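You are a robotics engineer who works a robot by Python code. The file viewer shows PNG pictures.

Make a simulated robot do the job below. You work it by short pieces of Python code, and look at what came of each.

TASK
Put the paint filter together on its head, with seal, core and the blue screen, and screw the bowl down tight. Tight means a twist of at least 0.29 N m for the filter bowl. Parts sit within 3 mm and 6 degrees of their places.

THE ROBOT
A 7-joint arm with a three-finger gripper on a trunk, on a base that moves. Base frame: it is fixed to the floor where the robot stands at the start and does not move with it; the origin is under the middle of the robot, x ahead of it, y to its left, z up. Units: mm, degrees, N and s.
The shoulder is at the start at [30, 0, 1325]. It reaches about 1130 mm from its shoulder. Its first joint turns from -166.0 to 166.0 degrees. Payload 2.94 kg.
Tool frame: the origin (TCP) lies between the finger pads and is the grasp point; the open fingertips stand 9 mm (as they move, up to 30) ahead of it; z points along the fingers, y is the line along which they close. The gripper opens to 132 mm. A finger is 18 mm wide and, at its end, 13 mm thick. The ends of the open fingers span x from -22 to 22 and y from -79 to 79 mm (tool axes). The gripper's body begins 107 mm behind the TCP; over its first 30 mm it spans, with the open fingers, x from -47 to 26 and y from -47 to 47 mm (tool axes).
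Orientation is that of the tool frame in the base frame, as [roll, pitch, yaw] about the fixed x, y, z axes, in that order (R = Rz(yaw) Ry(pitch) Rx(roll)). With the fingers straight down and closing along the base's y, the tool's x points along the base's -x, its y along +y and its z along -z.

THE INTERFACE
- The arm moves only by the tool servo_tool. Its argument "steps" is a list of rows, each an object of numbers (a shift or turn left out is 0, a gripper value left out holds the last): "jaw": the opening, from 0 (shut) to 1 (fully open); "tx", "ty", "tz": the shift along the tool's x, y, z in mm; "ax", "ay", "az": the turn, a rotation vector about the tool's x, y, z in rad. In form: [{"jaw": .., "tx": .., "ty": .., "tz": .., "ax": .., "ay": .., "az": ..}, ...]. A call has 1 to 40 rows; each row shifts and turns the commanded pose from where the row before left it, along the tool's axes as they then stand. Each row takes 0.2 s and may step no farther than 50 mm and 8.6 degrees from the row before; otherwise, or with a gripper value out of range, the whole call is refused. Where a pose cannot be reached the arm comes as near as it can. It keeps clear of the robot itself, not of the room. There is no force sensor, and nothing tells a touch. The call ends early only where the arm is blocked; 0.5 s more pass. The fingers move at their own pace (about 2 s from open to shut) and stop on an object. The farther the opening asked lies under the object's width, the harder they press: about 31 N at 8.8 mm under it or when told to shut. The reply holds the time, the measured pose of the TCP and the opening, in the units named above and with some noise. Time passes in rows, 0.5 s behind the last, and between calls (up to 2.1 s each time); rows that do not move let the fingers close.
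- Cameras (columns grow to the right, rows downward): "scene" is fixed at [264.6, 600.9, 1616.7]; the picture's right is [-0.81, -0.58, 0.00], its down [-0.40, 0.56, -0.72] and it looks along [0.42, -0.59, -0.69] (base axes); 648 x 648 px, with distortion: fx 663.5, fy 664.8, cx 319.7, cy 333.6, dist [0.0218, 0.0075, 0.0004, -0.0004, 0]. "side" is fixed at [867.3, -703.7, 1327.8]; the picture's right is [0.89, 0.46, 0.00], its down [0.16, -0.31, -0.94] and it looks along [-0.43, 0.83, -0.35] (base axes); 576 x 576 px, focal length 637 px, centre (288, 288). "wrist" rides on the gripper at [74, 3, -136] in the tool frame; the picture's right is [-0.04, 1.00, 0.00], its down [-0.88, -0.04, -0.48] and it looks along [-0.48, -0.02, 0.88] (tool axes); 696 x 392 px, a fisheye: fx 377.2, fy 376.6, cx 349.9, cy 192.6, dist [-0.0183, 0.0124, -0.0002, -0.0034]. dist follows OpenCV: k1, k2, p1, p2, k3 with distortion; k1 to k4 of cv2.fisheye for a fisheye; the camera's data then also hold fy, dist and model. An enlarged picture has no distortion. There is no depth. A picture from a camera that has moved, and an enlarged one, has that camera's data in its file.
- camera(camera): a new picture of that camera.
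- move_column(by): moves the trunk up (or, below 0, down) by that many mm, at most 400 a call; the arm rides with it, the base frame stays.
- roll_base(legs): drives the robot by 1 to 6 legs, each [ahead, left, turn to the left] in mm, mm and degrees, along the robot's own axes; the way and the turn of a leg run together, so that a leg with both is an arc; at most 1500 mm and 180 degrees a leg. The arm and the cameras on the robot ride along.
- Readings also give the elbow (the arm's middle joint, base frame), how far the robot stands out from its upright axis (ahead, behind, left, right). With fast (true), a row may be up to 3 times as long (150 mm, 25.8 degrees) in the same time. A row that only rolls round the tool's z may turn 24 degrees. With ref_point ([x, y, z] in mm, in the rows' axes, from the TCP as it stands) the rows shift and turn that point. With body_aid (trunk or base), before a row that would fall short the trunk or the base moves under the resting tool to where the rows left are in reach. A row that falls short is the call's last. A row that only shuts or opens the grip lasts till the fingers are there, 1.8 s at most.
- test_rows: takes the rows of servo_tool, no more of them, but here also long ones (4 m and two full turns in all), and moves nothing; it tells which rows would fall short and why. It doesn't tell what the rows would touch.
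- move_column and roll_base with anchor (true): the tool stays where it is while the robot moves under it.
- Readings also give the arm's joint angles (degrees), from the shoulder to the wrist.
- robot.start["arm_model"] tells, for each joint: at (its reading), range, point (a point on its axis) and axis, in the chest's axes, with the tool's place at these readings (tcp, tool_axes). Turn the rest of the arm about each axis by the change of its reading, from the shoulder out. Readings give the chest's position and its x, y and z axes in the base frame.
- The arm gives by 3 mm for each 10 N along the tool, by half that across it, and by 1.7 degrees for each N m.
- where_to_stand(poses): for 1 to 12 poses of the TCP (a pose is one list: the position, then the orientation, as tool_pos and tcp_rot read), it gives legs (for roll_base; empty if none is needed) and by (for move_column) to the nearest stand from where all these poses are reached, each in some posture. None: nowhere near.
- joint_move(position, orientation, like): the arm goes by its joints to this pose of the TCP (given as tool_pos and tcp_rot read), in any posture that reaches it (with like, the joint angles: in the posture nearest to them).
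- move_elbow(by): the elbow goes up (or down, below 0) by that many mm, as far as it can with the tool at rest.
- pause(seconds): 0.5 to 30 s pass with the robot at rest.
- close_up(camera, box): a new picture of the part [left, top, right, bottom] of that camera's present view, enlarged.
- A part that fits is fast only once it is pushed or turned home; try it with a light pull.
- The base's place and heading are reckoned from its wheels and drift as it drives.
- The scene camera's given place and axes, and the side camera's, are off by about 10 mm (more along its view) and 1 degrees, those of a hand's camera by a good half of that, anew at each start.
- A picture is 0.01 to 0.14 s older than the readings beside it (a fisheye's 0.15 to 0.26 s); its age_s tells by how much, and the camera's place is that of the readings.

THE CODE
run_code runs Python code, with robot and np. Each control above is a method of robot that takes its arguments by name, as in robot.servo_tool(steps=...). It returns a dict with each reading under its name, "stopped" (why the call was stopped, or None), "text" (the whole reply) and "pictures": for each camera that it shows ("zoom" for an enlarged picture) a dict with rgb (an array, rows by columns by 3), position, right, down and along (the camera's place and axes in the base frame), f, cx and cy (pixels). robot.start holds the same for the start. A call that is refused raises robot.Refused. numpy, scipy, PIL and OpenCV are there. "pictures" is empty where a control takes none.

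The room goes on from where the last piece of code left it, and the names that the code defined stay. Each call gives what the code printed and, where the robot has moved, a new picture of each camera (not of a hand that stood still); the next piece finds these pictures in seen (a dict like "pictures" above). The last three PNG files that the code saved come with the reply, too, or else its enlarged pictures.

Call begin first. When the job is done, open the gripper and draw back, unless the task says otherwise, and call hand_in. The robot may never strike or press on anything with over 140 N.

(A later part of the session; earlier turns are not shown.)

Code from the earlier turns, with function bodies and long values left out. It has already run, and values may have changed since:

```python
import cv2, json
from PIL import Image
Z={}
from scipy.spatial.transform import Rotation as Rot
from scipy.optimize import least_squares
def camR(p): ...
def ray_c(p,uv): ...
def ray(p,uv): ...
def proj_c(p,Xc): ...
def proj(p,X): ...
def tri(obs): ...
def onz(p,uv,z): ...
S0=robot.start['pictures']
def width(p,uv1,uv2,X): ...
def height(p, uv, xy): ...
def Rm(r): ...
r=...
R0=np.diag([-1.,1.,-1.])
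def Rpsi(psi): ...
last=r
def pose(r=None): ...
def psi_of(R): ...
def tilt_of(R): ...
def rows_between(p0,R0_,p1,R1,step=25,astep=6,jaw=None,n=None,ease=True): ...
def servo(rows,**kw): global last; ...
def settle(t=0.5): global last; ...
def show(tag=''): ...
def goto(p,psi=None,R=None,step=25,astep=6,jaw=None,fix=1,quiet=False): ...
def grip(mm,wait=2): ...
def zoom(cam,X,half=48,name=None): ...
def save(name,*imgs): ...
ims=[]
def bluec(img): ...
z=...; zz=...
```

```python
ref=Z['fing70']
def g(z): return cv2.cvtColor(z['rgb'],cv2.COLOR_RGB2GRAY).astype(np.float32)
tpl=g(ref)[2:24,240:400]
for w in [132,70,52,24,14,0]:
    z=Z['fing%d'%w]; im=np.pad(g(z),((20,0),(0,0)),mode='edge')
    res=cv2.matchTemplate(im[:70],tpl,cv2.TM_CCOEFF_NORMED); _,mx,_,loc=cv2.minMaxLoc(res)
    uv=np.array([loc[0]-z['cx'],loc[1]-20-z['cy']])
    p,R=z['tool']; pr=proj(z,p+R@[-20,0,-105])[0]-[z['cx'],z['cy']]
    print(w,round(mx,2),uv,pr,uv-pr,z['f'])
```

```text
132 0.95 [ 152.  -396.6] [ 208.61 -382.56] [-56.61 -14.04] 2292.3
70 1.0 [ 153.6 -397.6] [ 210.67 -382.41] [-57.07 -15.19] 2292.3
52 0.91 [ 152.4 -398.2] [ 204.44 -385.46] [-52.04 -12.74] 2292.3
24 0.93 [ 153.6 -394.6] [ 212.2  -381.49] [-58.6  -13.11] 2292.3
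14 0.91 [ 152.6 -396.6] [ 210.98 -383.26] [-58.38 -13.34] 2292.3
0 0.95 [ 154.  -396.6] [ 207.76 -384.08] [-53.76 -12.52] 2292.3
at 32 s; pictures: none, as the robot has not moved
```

```python
cmd=[np.array([619.1,-98.9,1100.3]), Rot.from_rotvec([0,0,0]).as_matrix()@Rpsi(-66.1)]
# small tilt seen in the mean reading
def with_tilt(R,tx,ty): return Rot.from_rotvec(np.radians([ty,-tx,0])).as_matrix()@R
cmd[1]=with_tilt(cmd[1],0.19,0.1); print(tilt_of(cmd[1]))
LOG=[]
def resid():
    p,R=pose(); return p-cmd[0], np.degrees(Rot.from_matrix(R@cmd[1].T).as_rotvec())
def show(tag=''):
    p,R=pose(); d,a=resid()
    print(tag,'t',last['time_s'],'cmd',cmd[0],'psi %.1f'%psi_of(cmd[1]),'| d',d,'rot',a,'grip',last['grip_width'],'J7',last['joint angles'][6])
def goto(p=None,psi=None,R=None,step=25,astep=6,jaw=None,quiet=False,n=None,wait=0.5):
    p=np.array(cmd[0] if p is None else p,float)
    if R is None: R=Rpsi(psi) if psi is not None else cmd[1]
    ok=servo(rows_between(cmd[0],cmd[1],p,R,step,astep,jaw,n=n))
    cmd[0]=p.copy();cmd[1]=R.copy()
    if wait: settle(wait)
    LOG.append((p.copy(),psi_of(R),*resid()))
    if not quiet or not ok: show()
    if not ok: raise RuntimeError('stopped: '+last['text'])
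    return ok
def wz(X,name=None,size=110):
    pic=robot.camera(camera='wrist')['pictures']['wrist']
    u,v=proj(pic,X)[0]; h=size/2
    u=np.clip(u,h,696-h); v=np.clip(v,h,392-h)
    z=robot.close_up(camera='wrist',box=[int(round(u-h)),int(round(v-h)),int(round(u+h)),int(round(v+h))])['pictures']['zoom']
    z['tool']=pose(); z['cmd']=(cmd[0].copy(),cmd[1].copy()); z['cam']='wrist'
    if name: Z[name]=z
    return z
goto([721,373,1100],0)
H=np.array([721,373,900.])
goto([721,373,975],0)
a=wz(H,'h0',150)
print(last['joint angles'])
save('a',a)
```

```text
[0.19 0.1 ]
 t 37.7 cmd [ 721.  373. 1100.] psi -0.0 | d [ 2.5  0.8 -2.1] rot [-0.  -0.2 -0.3] grip 132.2 J7 21.9
 t 40.0 cmd [721. 373. 975.] psi -0.0 | d [ 1.8  0.3 -1.2] rot [-0.  -0.2 -0.3] grip 132.2 J7 21.9
[-21.5, 33.4, 30.5, 83.6, 0.0, 32.0, 21.9]
at 40 s; pictures: scene, wrist, side, a.png
```

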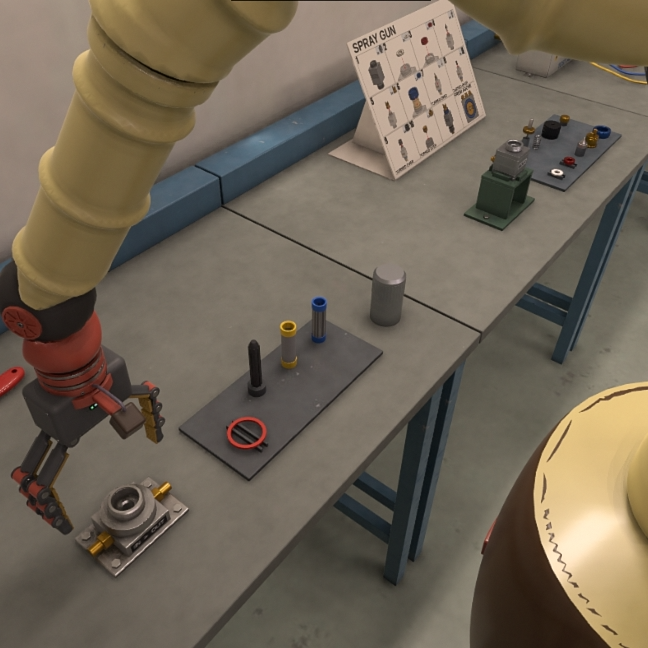

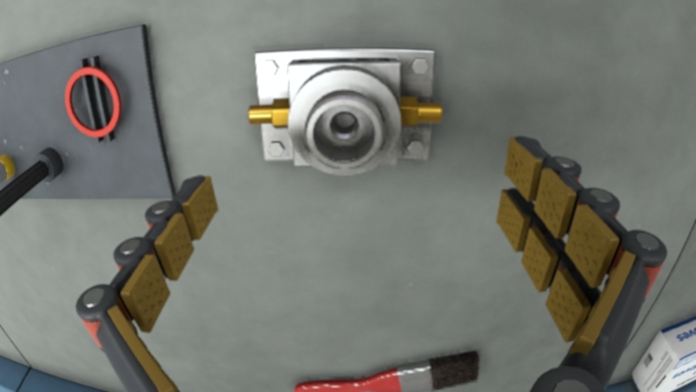

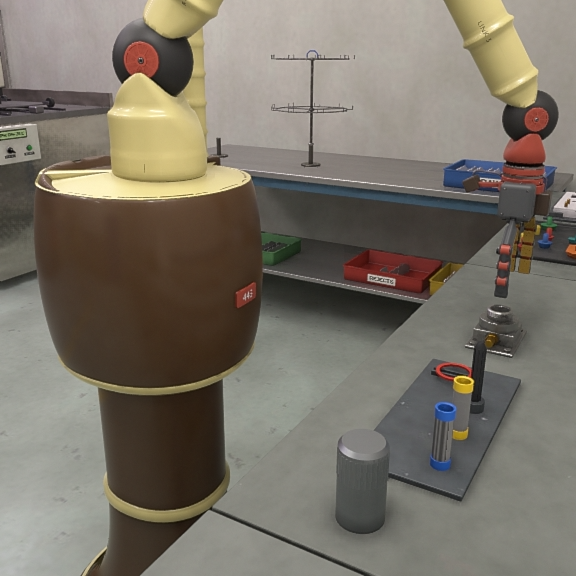

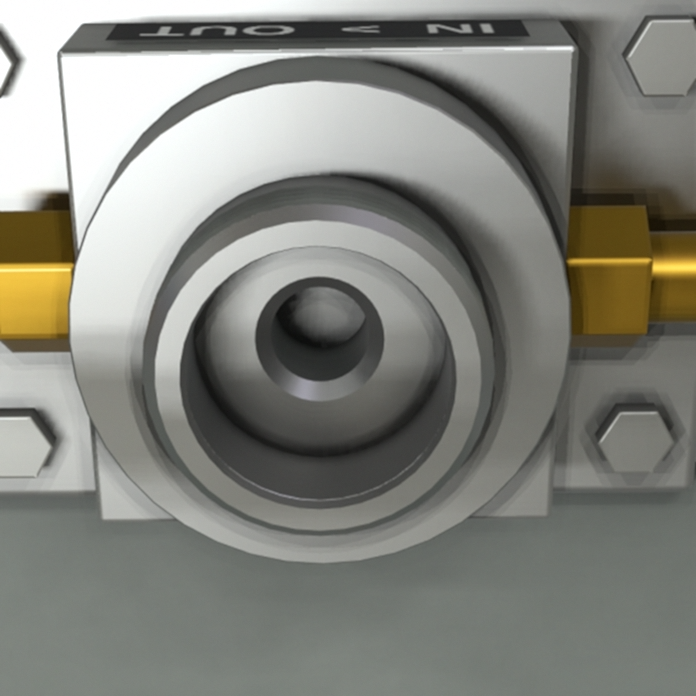

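```python
views=[([721,373,975],60),([721,373,975],120),([721,373,975],178),([721,373,1030],90),([721,373,1030],0),([721,373,975],-60),([721,373,975],-120),([721,373,945],-60),([721,373,945],0),([690,373,975],0),([690,345,1000],0),([700,405,1000],0)]
ims=[]
for i,(p,ps) in enumerate(views):
    goto(p,ps,astep=8)
    ims.append(wz(H,'h%d'%(i+1),150)['rgb'][::2,::2])
Image.fromarray(np.vstack([np.hstack(ims[i:i+4]) for i in (0,4,8)])).save('a.png')
```

```text
t 42.8 cmd [721. 373. 975.] psi 60.0 | d [ 1.2 -0.1 -0.9] rot [-0.22  0.01 -0.1 ] grip 132.2 J7 -37.9
 t 45.6 cmd [721. 373. 975.] psi 120.0 | d [ 2.4 -0.6 -1.1] rot [-0.36  0.02 -0.2 ] grip 132.2 J7 -97.5
 t 48.5 cmd [721. 373. 975.] psi 178.0 | d [ 2.  -0.1 -1.1] rot [-0.2   0.01 -0.3 ] grip 132.2 J7 -155.9
 t 51.9 cmd [ 721.  373. 1030.] psi 90.0 | d [ 0.1 -0.4 -1.1] rot [-0.4  0.1 -0. ] grip 132.2 J7 -68.0
 t 55.6 cmd [ 721.  373. 1030.] psi -0.0 | d [ 0.4 -0.2 -1. ] rot [-0.1  0.  -0. ] grip 132.2 J7 21.8
 t 58.6 cmd [721. 373. 975.] psi -60.0 | d [ 1.6 -0.7  0. ] rot [ 0.09  0.05 -0.3 ] grip 132.2 J7 81.6
 t 61.4 cmd [721. 373. 975.] psi -120.0 | d [ 1.7 -0.4  0.3] rot [-0.26  0.15 -0.1 ] grip 132.2 J7 141.9
 t 64.4 cmd [721. 373. 945.] psi -60.0 | d [ 1.6 -0.9 -1.7] rot [-0.15  0.26 -0.2 ] grip 132.2 J7 81.8
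 t 67.2 cmd [721. 373. 945.] psi -0.0 | d [ 1.  -0.6 -0.4] rot [-0.2  0.  -0.1] grip 132.2 J7 22.3
 t 68.6 cmd [690. 373. 975.] psi -0.0 | d [ 2.3 -0.7 -2.5] rot [-0.2  0.  -0.1] grip 132.2 J7 23.5
 t 69.9 cmd [ 690.  345. 1000.] psi -0.0 | d [ 1.   0.  -1.6] rot [-0.1 -0.1 -0.3] grip 132.2 J7 20.8
 t 71.8 cmd [ 700.  405. 1000.] psi -0.0 | d [ 2.  -0.3 -0.7] rot [-0.3  0.  -0.2] grip 132.2 J7 25.9
at 72 s; pictures: scene, wrist, side, a.png
```

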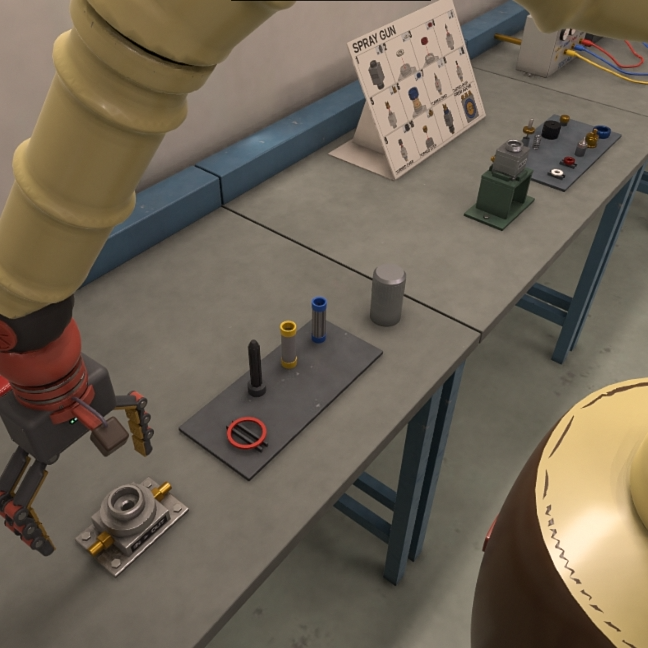

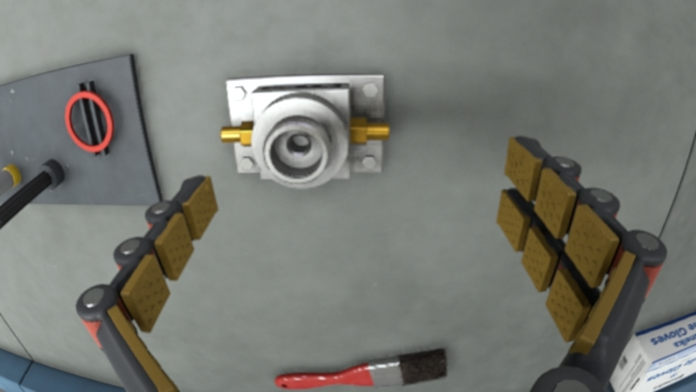

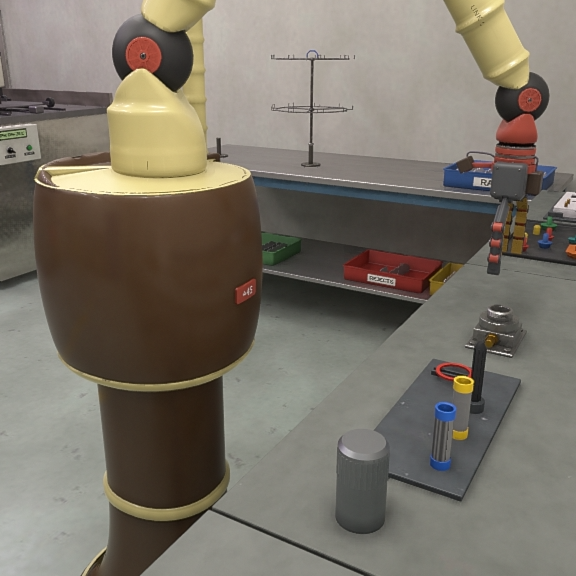

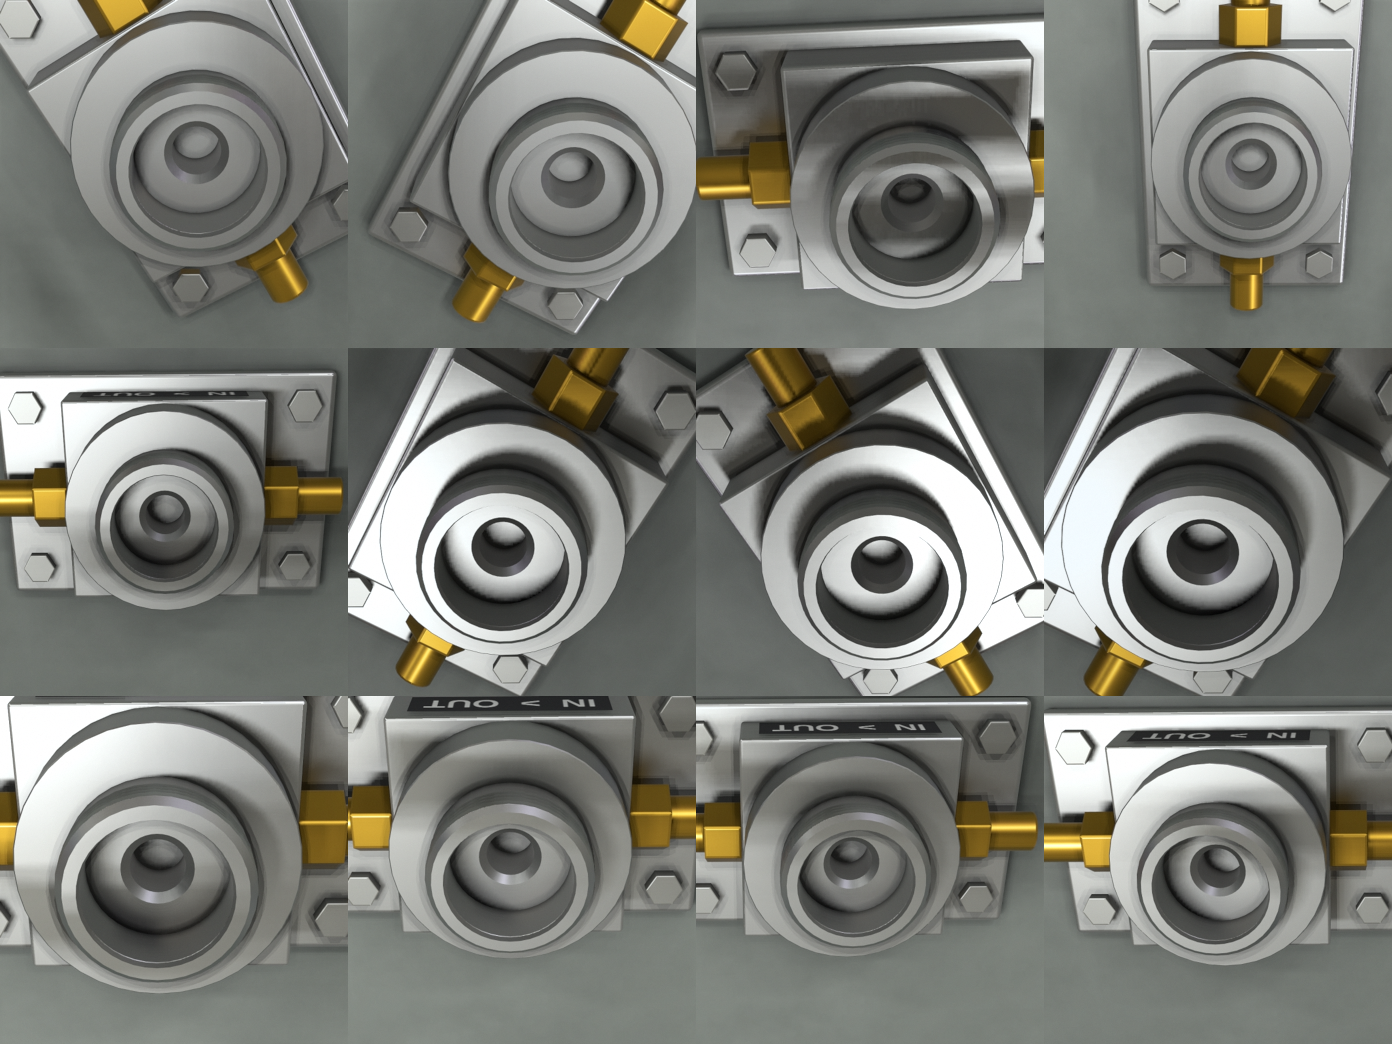

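```python
from scipy.ndimage import map_coordinates, gaussian_filter
dm=np.mean([l[2] for l in LOG],0); am=np.mean([l[3] for l in LOG],0); print(dm,am,np.std([l[2] for l in LOG],0),np.std([l[3] for l in LOG],0))
dR=Rot.from_rotvec(np.radians(am)).as_matrix()
HV=['h%d'%i for i in range(13)]
for k in HV:
    z=Z[k]; z['pose']=(z['cmd'][0]+dm, dR@z['cmd'][1])
cmd[0]=cmd[0]+dm; cmd[1]=dR@cmd[1]; LOG=[]
# nominal hand-eye
ts=[];Rs=[]
for k in HV:
    z=Z[k];p,R=z['tool']; ts.append(R.T@(z['position']-p)); Rs.append(R.T@camR(z))
t_nom=np.mean(ts,0); R_nom=Rot.from_matrix(Rs).mean().as_matrix(); print(t_nom,np.std(ts,0))
def withcam(z,he,ps=None):
    p,R=ps or z['pose']; Rc=R@Rot.from_rotvec(np.radians(he[3:6])).as_matrix()@R_nom
    q=dict(z); q['position']=p+R@(t_nom+he[:3]); q['right'],q['down'],q['along']=Rc.T
    return q
cl={0:((320,338),(318,376))}
m=[((196,152),(196,170)),((573,178),(578,195)),((912,201),(912,221)),((1250,163),(1251,175)),((165,515),(164,526)),((503,547),(502,566)),((882,565),(882,584)),((1203,552),(1201,578)),((158,868),(156,893)),((510,856),(511,885)),((855,862),(852,886)),((1218,869),(1213,891))]
for i,mm in enumerate(m):
    off=np.array([i%4*348,i//4*348]); cl[i+1]=tuple((np.array(a)-off)*2 for a in mm)
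def f(x):
    out=[]
    for i in range(13):
        q=withcam(Z['h%d'%i],x[:6]); out+=list((proj(q,[[x[6],x[7],x[8]],[x[6],x[7],x[9]]])-np.array(cl[i])).ravel()/3)
    return np.r_[out,x[:3]/6,x[3:6]/0.6]
s=least_squares(f,[0,0,0,0,0,0,721,373,892,907]); print(s.x,np.abs(s.fun).mean()*3); print(s.fun[:52].reshape(13,4)*3)
print(np.sqrt(np.diag(np.linalg.inv(s.jac.T@s.jac))))
x0=s.x
```

```text
[ 1.54 -0.28 -1.08] [-0.17  0.01 -0.18] [0.7  0.43 0.73] [0.13 0.12 0.11]
[  73.84    3.33 -135.23] [0.81 0.78 0.43]
[ -0.14  -3.32  -0.     0.09   0.09   0.33 715.47 366.1  903.71 918.19] 2.3115575205341266
[[ 0.78 -0.48  0.82 -1.  ]
 [ 0.3   5.14  3.1   5.42]
 [-1.63 -6.57 -5.28 -1.65]
 [-2.06 -1.77  3.18  0.71]
 [ 1.75 -0.01  3.   -0.18]
 [ 1.26  0.63  2.    2.64]
 [-2.94 -2.91 -3.82  0.35]
 [ 0.64 -0.35  1.29  5.24]
 [ 1.48 -0.56  1.68  1.95]
 [-0.29  0.8   1.09  0.69]
 [-0.5  -0.84 -3.59 -9.61]
 [-5.19  4.27  9.96 -4.47]
 [-2.14  4.81 -4.87 -2.12]]
[0.87 0.67 6.   0.17 0.18 0.27 0.1  0.1  6.11 6.1 ]
at 72 s; pictures: none, as the robot has not moved
```

```python
H=np.array([715.5,366.1,910.])
ims=[]
for i,(ax,ang) in enumerate([([0,1,0],-25),([0,1,0],22),([1,0,0],25),([1,0,0],-25)]):
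    R=Rot.from_rotvec(np.radians(ang)*np.array(ax)).as_matrix()@Rpsi(0)
    p=H-R[:,2]*95
    print(robot.test_rows(steps=rows_between(cmd[0],cmd[1],p,R))['text'])
    goto(p,R=R)
    z=wz(H,'h%d'%(13+i),150); z['pose']=z['cmd']
    ims.append(z['rgb'][::2,::2])
goto([715.5,366.1,1020],0)
save('a',*ims); print(last['joint angles'])
```

```text
every row is in reach
 t 74.8 cmd [675.35 366.1  996.1 ] psi -0.0 | d [-0.95  0.    0.9 ] rot [-0.  -0.   0.1] grip 132.2 J7 84.4
every row is in reach
 t 77.8 cmd [751.09 366.1  998.08] psi -0.0 | d [-0.49  1.3   0.42] rot [0.19 0.1  0.02] grip 132.2 J7 13.0
every row is in reach
 t 80.3 cmd [715.5  325.95 996.1 ] psi -0.0 | d [-0.9  -1.35  1.3 ] rot [-0.1 -0.1 -0.1] grip 132.2 J7 -37.2
every row is in reach
 t 83.9 cmd [715.5  406.25 996.1 ] psi -0.0 | d [-1.5  -0.05  1.1 ] rot [ 0.1 -0.2  0.2] grip 132.2 J7 52.2
 t 86.1 cmd [ 715.5  366.1 1020. ] psi -0.0 | d [0.3 2.  0.6] rot [0.2 0.  0.3] grip 132.2 J7 21.1
[-21.1, 34.0, 19.6, 93.2, 0.2, 32.8, 21.1]
at 86 s; pictures: scene, wrist, side, a.png
```

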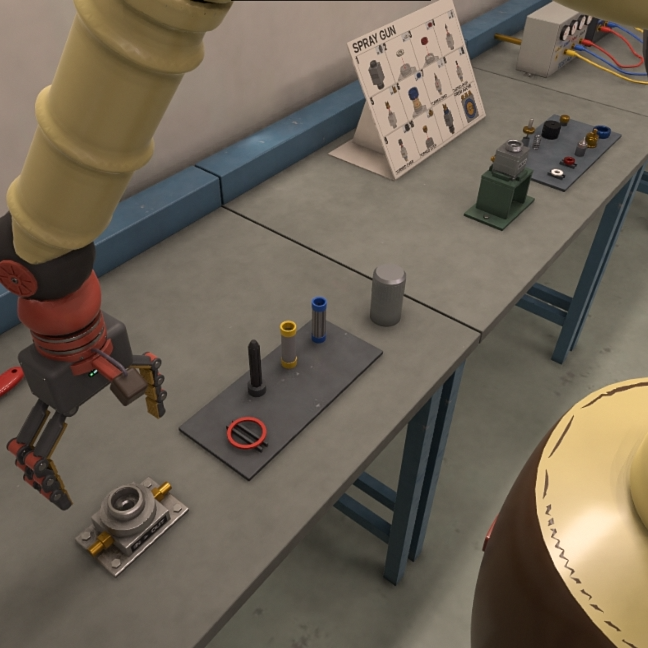

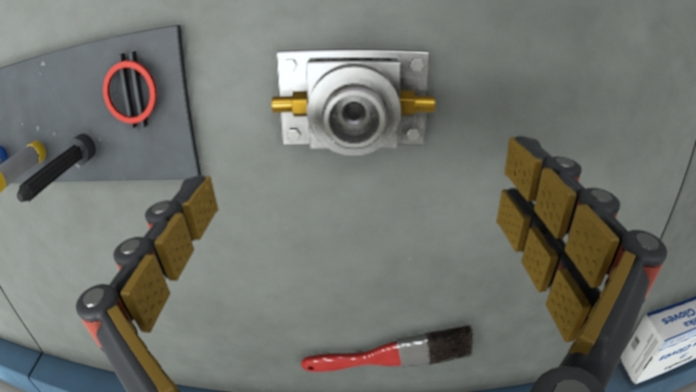

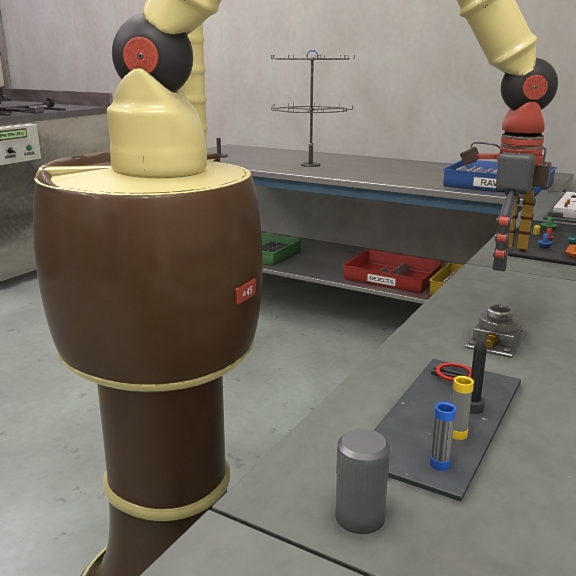

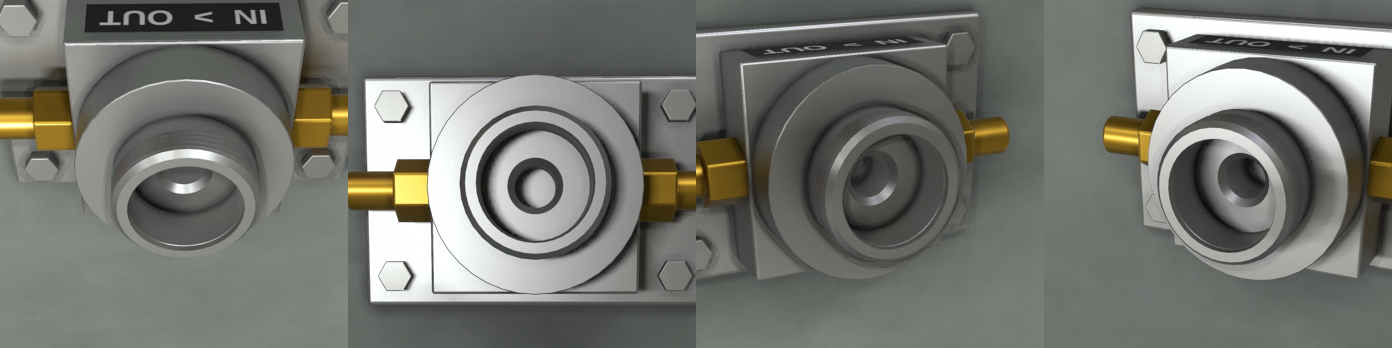

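```python
for i,mm in enumerate([((187,181),(186,206)),((536,186),(536,184)),((872,180),(896,194)),((1243,180),(1221,198))]):
    cl[13+i]=tuple((np.array(a)-[348*i,0])*2 for a in mm)
HV=['h%d'%i for i in range(17)]
def f(x):
    out=[]
    for i in range(17):
        q=withcam(Z['h%d'%i],x[:6]); out+=list((proj(q,[[x[6],x[7],x[8]],[x[6],x[7],x[9]]])-np.array(cl[i])).ravel()/3)
    return np.r_[out,x[:3]/6,x[3:6]/0.6]
s=least_squares(f,x0); print(s.x,np.abs(s.fun).mean()*3); x0=s.x
def circ(c,r,n=72,nrm=None,a0=0,a1=360):
    t=np.radians(np.linspace(a0,a1,n,endpoint=False))
    P=np.c_[np.cos(t),np.sin(t),0*t]*r
    if nrm is not None:
        nrm=np.array(nrm,float)/np.linalg.norm(nrm); ax=np.cross([0,0,1],nrm)
        sn=np.linalg.norm(ax)
        if sn>1e-9: P=Rot.from_rotvec(ax/sn*np.arctan2(sn,nrm[2])).apply(P)
    return np.array(c,float)+P
def edges(z,q,P,P2,rng=8,thr=3,chan=None):
    # P: model points, P2: the same points pushed slightly outward
    if 'sm' not in z: z['sm']=gaussian_filter(z['rgb'].astype(np.float32),(1,1,0))
    uv=proj(q,P); tg=np.roll(uv,-1,0)-np.roll(uv,1,0); nn=np.c_[tg[:,1],-tg[:,0]]; nn/=np.linalg.norm(nn,axis=1,keepdims=True)
    ss=np.arange(-rng,rng+.01,0.5); pts=uv[:,None]+nn[:,None]*ss[None,:,None]
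    prof=np.stack([map_coordinates(z['sm'][...,c],[pts[...,1],pts[...,0]],order=1,mode='nearest') for c in range(3)],-1)
    gr=np.linalg.norm(np.gradient(prof,0.5,axis=1),axis=2)/1.732 if chan is None else np.abs(np.gradient(prof@np.array(chan),0.5,axis=1))
    j=(gr*np.exp(-0.5*(ss/rng)**2)).argmax(1); i=np.arange(len(uv))
    Hh,W=z['rgb'].shape[:2]
    ok=(gr[i,j]>thr)&(j>0)&(j<len(ss)-1)&(uv[:,0]>rng)&(uv[:,0]<W-rng)&(uv[:,1]>rng)&(uv[:,1]<Hh-rng)
    return pts[i,j],nn,ok
def headc(h):
    x,y,zfl,zn,zf,rb,ri,ro,rf=h
    return [((x,y,zfl),rb),((x,y,zn),ri),((x,y,zn),ro),((x,y,zf),rf)]
def perturbed(z,e):
    p,R=z['pose']; return p+e[:3], Rot.from_rotvec(np.radians(e[3:])).as_matrix()@R
x=np.r_[x0[:6],x0[6:10],x0[8]-1.5,8.2,17,20.2,32.7,np.zeros(6*17)]
for it,rng in enumerate([12,8,5,4]):
    E=[]
    for i,k in enumerate(HV):
        q=withcam(Z[k],x[:6],perturbed(Z[k],x[15+6*i:21+6*i]))
        E.append([edges(Z[k],q,circ(c,r,48),None,rng) for c,r in headc(x[6:15])])
    def f(x):
        out=[]; cs=[circ(c,r,48) for c,r in headc(x[6:15])]
        for i,k in enumerate(HV):
            q=withcam(Z[k],x[:6],perturbed(Z[k],x[15+6*i:21+6*i]))
            for P,(e,nn,ok) in zip(cs,E[i]):
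                d=((proj(q,P)-e)*nn).sum(1)[ok]; out.append(np.sign(d)*np.sqrt(np.log1p((d/1.5)**2))*0.7)
        return np.r_[np.concatenate(out),x[:3]/6,x[3:6]/0.6,(x[15:].reshape(-1,6)/[.4,.4,.4,.08,.08,.08]).ravel()]
    s=least_squares(f,x,max_nfev=8); x=s.x; print(x[:15],s.cost)
print(x[15:].reshape(-1,6))
print(np.sqrt(np.diag(np.linalg.inv(s.jac.T@s.jac)))[:15])
HE=x[:6].copy(); HEAD=x[6:15].copy(); xh=x.copy()
def draw(z,q,curves,col=(0,255,0),img=None):
    im=z['rgb'].copy() if img is None else img
    for P in curves:
        for u,v in proj(q,P): cv2.circle(im,(int(round(u*16)),int(round(v*16))),16,col,-1,cv2.LINE_AA,4)
    return im
save('a',*[draw(Z[k],withcam(Z[k],HE),[circ(c,r) for c,r in headc(HEAD)]) for k in ['h0','h13']])
```

```text
[ -0.81  -2.91  -2.28   0.32   0.38   0.08 715.63 366.07 905.07 919.35] 3.0755764808519745
[  3.02  -3.45  -2.82   0.1   -0.36   0.21 715.26 365.97 904.13 920.17 903.87   8.44  16.92  19.97  32.7 ] 374.941408262963
[  3.27  -3.65  -2.87   0.09  -0.42   0.09 715.26 365.97 904.19 920.25 903.95   8.46  16.94  19.97  32.7 ] 135.66737490534436
[  3.24  -3.61  -2.85   0.1   -0.41   0.1  715.26 365.97 904.18 920.25 903.94   8.46  16.93  19.97  32.69] 96.37942849178819
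[  3.23  -3.6   -2.83   0.1   -0.41   0.1  715.26 365.97 904.18 920.25 903.94   8.45  16.93  19.97  32.69] 88.00424966559686
[[ 0.12  0.13 -0.2   0.04 -0.02 -0.  ]
 [ 0.28  0.72  0.32  0.01 -0.03 -0.  ]
 [ 0.04 -0.15 -0.32 -0.05 -0.01  0.  ]
 [ 0.34  0.14  0.21  0.01  0.01  0.  ]
 [-0.2  -0.14  0.11 -0.03  0.03 -0.  ]
 [-0.09  0.3   0.03  0.02  0.02 -0.  ]
 [-0.34 -0.08  0.21  0.01  0.01 -0.  ]
 [-0.01 -0.29  0.43 -0.03  0.02  0.  ]
 [ 0.35 -0.07  0.18  0.01  0.01  0.  ]
 [ 0.18  0.21  0.34 -0.   -0.01 -0.  ]
 [ 0.03 -0.14 -1.09 -0.01  0.02 -0.  ]
 [ 0.49  0.02 -0.56 -0.02 -0.02 -0.01]
 [ 0.06  0.16 -0.01  0.   -0.01  0.  ]
 [-0.06  0.04  0.05  0.01 -0.02  0.  ]
 [-0.96 -0.59  0.46 -0.03  0.05  0.01]
 [ 0.02 -0.57 -0.34 -0.05 -0.05 -0.  ]
 [-0.24  0.3   0.17  0.04 -0.01 -0.01]]
[0.42 0.36 0.99 0.05 0.07 0.2  0.12 0.12 0.51 0.51 0.51 0.03 0.07 0.08 0.13]
at 86 s; pictures: a.png
```

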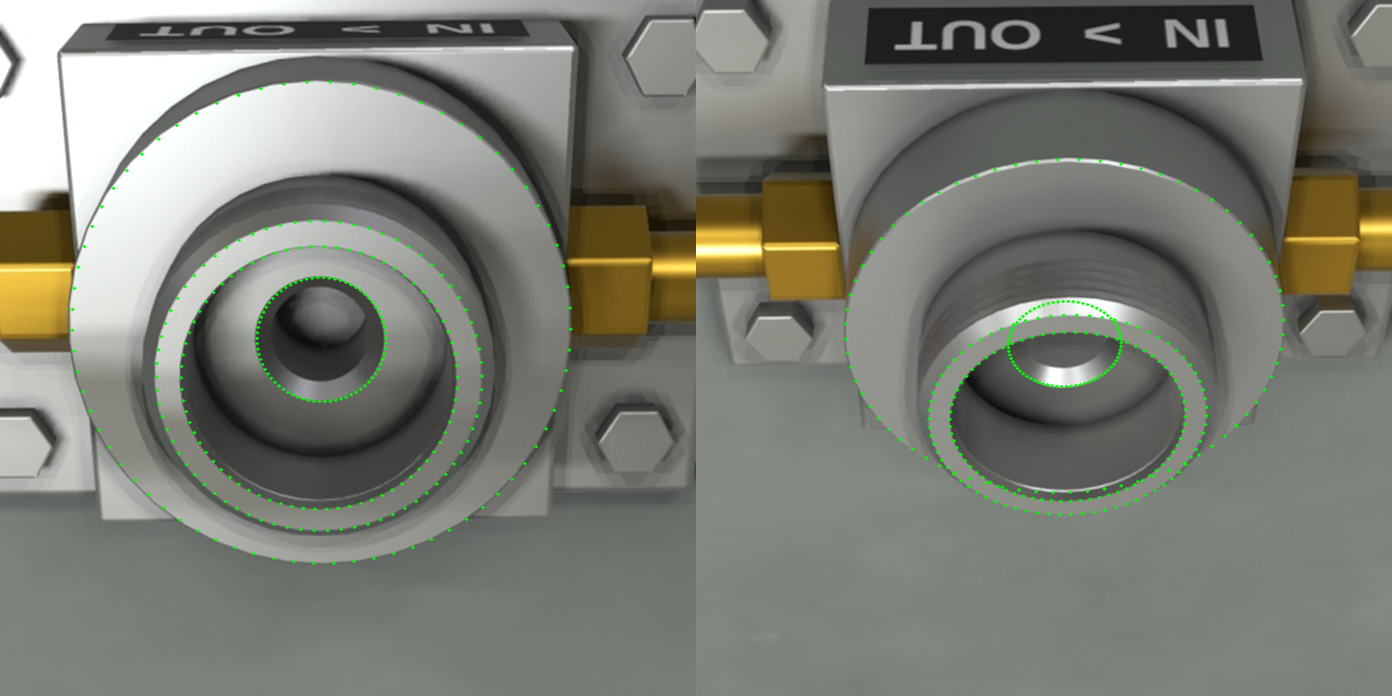

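```python
def wv(X,name,size=110):
    pic=dict(S0['wrist']); pic=withcam(pic,HE,(cmd[0],cmd[1]))
    u,v=proj(pic,X)[0]; h=size/2
    u=np.clip(u,h,696-h); v=np.clip(v,h,392-h)
    z=robot.close_up(camera='wrist',box=[int(round(u-h)),int(round(v-h)),int(round(u+h)),int(round(v+h))])['pictures']['zoom']
    z['tool']=pose(); z['pose']=(cmd[0].copy(),cmd[1].copy()); z['cam']='wrist'
    z=withcam(z,HE); Z[name]=z
    return z
SE=np.array([685,180,880.]);CO=np.array([731,101,920.]);BL=np.array([723,-47,910.]);BO=np.array([666,-166,920.])
goto([685,200,1010],0); a=wv(SE,'s0',120)
goto([620,180,1010],0); b=wv(SE,'s1',120); c=wv(CO,'c0',170)
goto([700,150,1020],-70); d=wv(SE,'s2',120); e=wv(CO,'c1',170)
goto([720,100,1020],40); f_=wv(CO,'c2',170)
save('a',a,b);save('b',d,c);save('c',e,f_)
```

```text
t 88.9 cmd [ 685.  200. 1010.] psi -0.0 | d [ 1.7 -0.3  0.4] rot [0.2 0.  0.3] grip 132.2 J7 5.2
 t 90.7 cmd [ 620.  180. 1010.] psi -0.0 | d [ 0.1  1.  -0.4] rot [ 0.2 -0.1  0.3] grip 132.2 J7 3.4
 t 94.5 cmd [ 700.  150. 1020.] psi -70.0 | d [0.2 0.2 0.7] rot [ 0.22 -0.03 -0.  ] grip 132.2 J7 69.5
 t 99.6 cmd [ 720.  100. 1020.] psi 40.0 | d [ 0.9 -0.8 -0.9] rot [-0.05  0.22  0.3 ] grip 132.2 J7 -45.4
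at 100 s; pictures: scene, wrist, side, a.png, b.png, c.png
```

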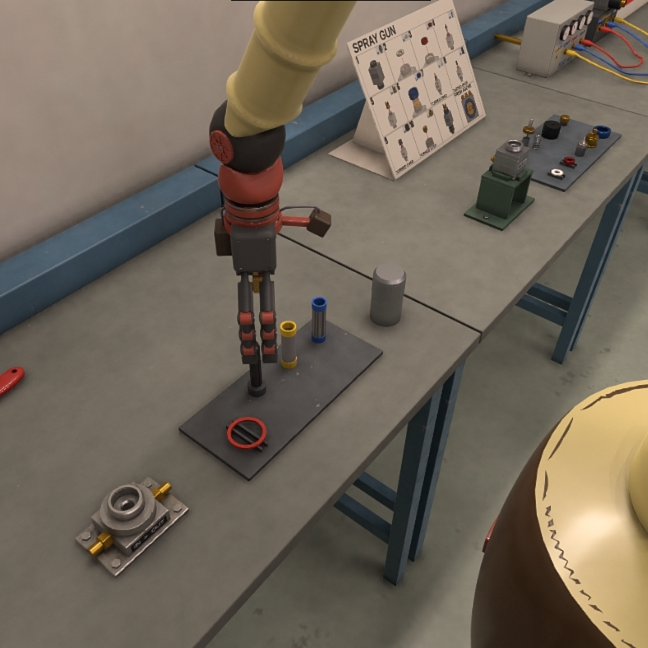

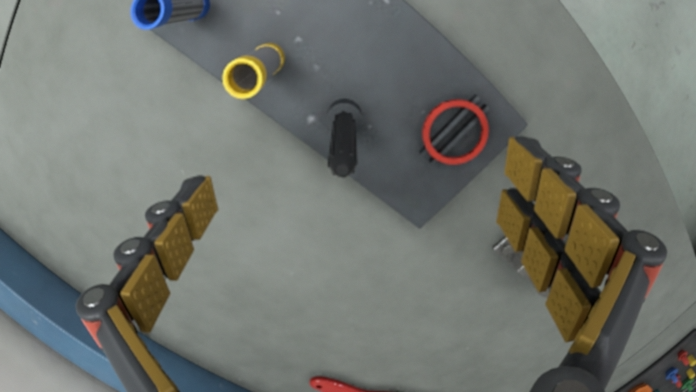

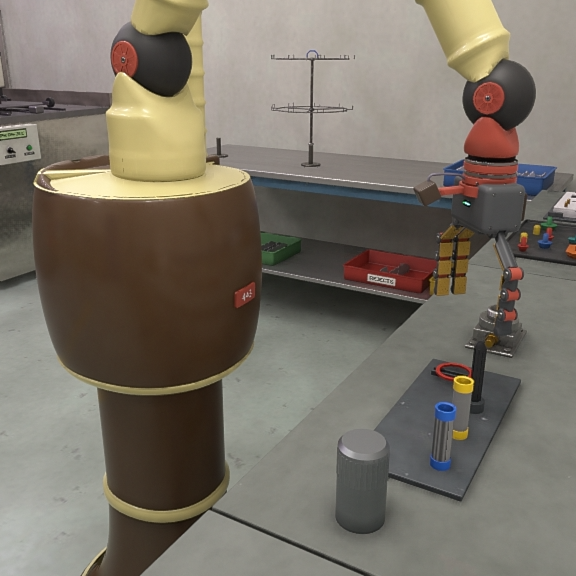

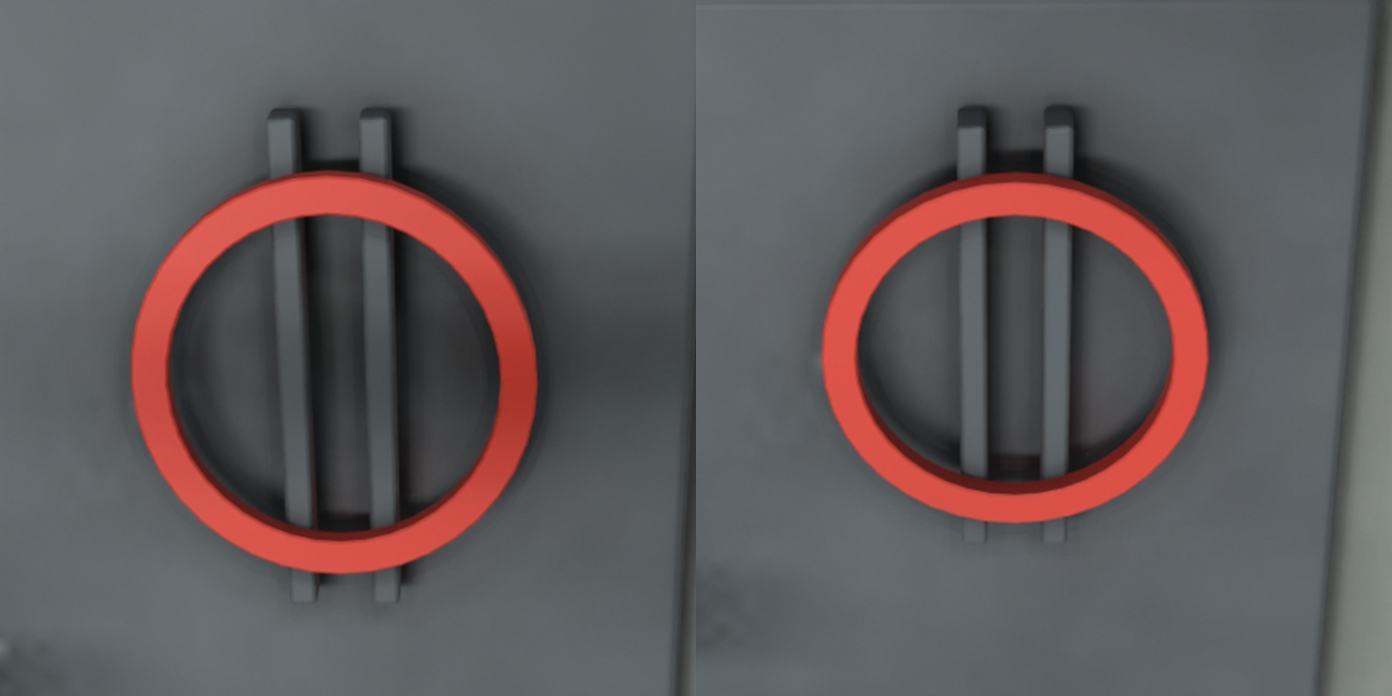

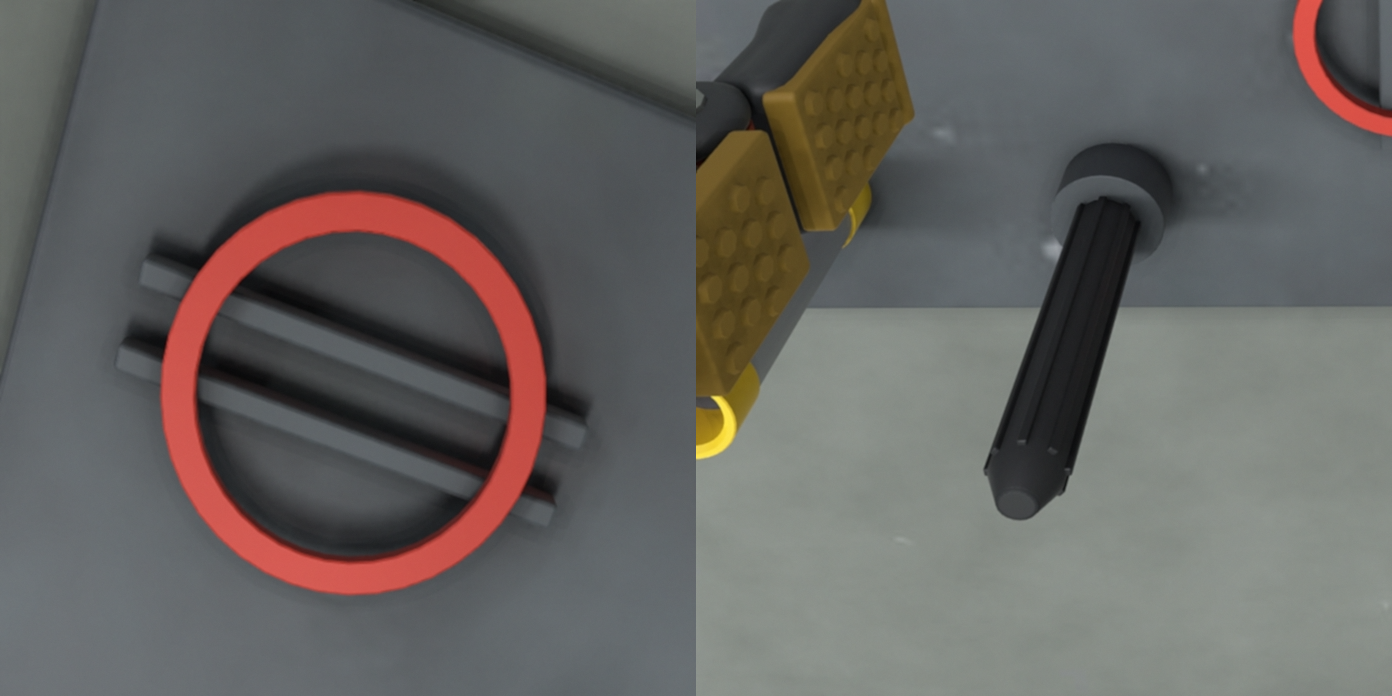

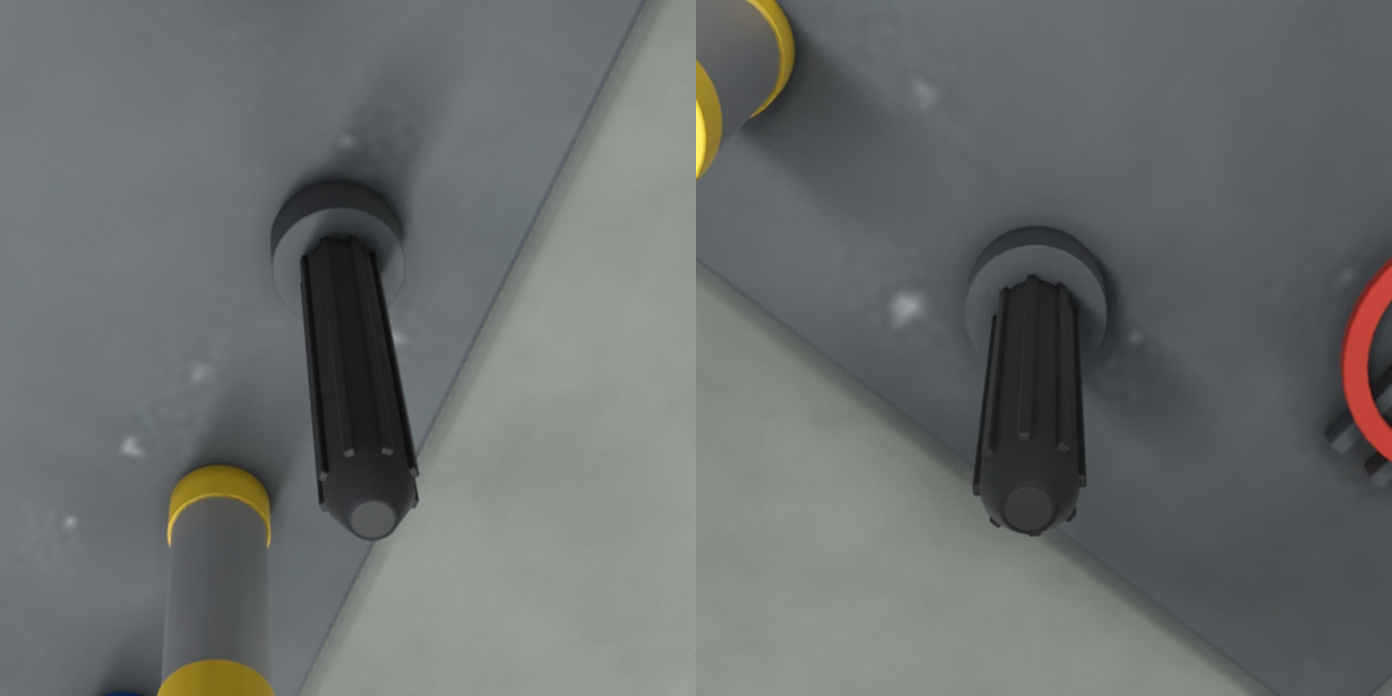

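```python
goto([720,-40,1010],40); a=wv(BL,'b0',170)
goto([670,-70,1020],0); b=wv(BL,'b1',170); 
goto([666,-140,1020],0); c=wv(BO,'w0',190)
goto([690,-90,1020],-70); d=wv(BO,'w1',190); e=wv(BL,'b2',170)
goto([666,-166,1020],70); f_=wv(BO,'w2',190)
save('a',a,b);save('b',e,c);save('c',d,f_)
```

```text
t 102.7 cmd [ 720.  -40. 1010.] psi 40.0 | d [ 2.2  0.2 -0.9] rot [0.02 0.28 0.3 ] grip 132.2 J7 -58.9
 t 105.2 cmd [ 670.  -70. 1020.] psi -0.0 | d [ 1.2 -0.1 -0.2] rot [ 0.5 -0.1  0.2] grip 132.2 J7 -24.3
 t 107.1 cmd [ 666. -140. 1020.] psi -0.0 | d [ 1.1 -0.6 -1.2] rot [ 0.5 -0.1  0.2] grip 132.2 J7 -30.7
 t 110.7 cmd [ 690.  -90. 1020.] psi -70.0 | d [ 1.1 -0.6 -0.7] rot [0.38 0.14 0.2 ] grip 132.2 J7 44.9
 t 116.8 cmd [ 666. -166. 1020.] psi 70.0 | d [ 3.5 -0.6 -1.7] rot [ 0.16  0.15 -0.1 ] grip 132.2 J7 -102.0
at 117 s; pictures: scene, wrist, side, a.png, b.png, c.png
```

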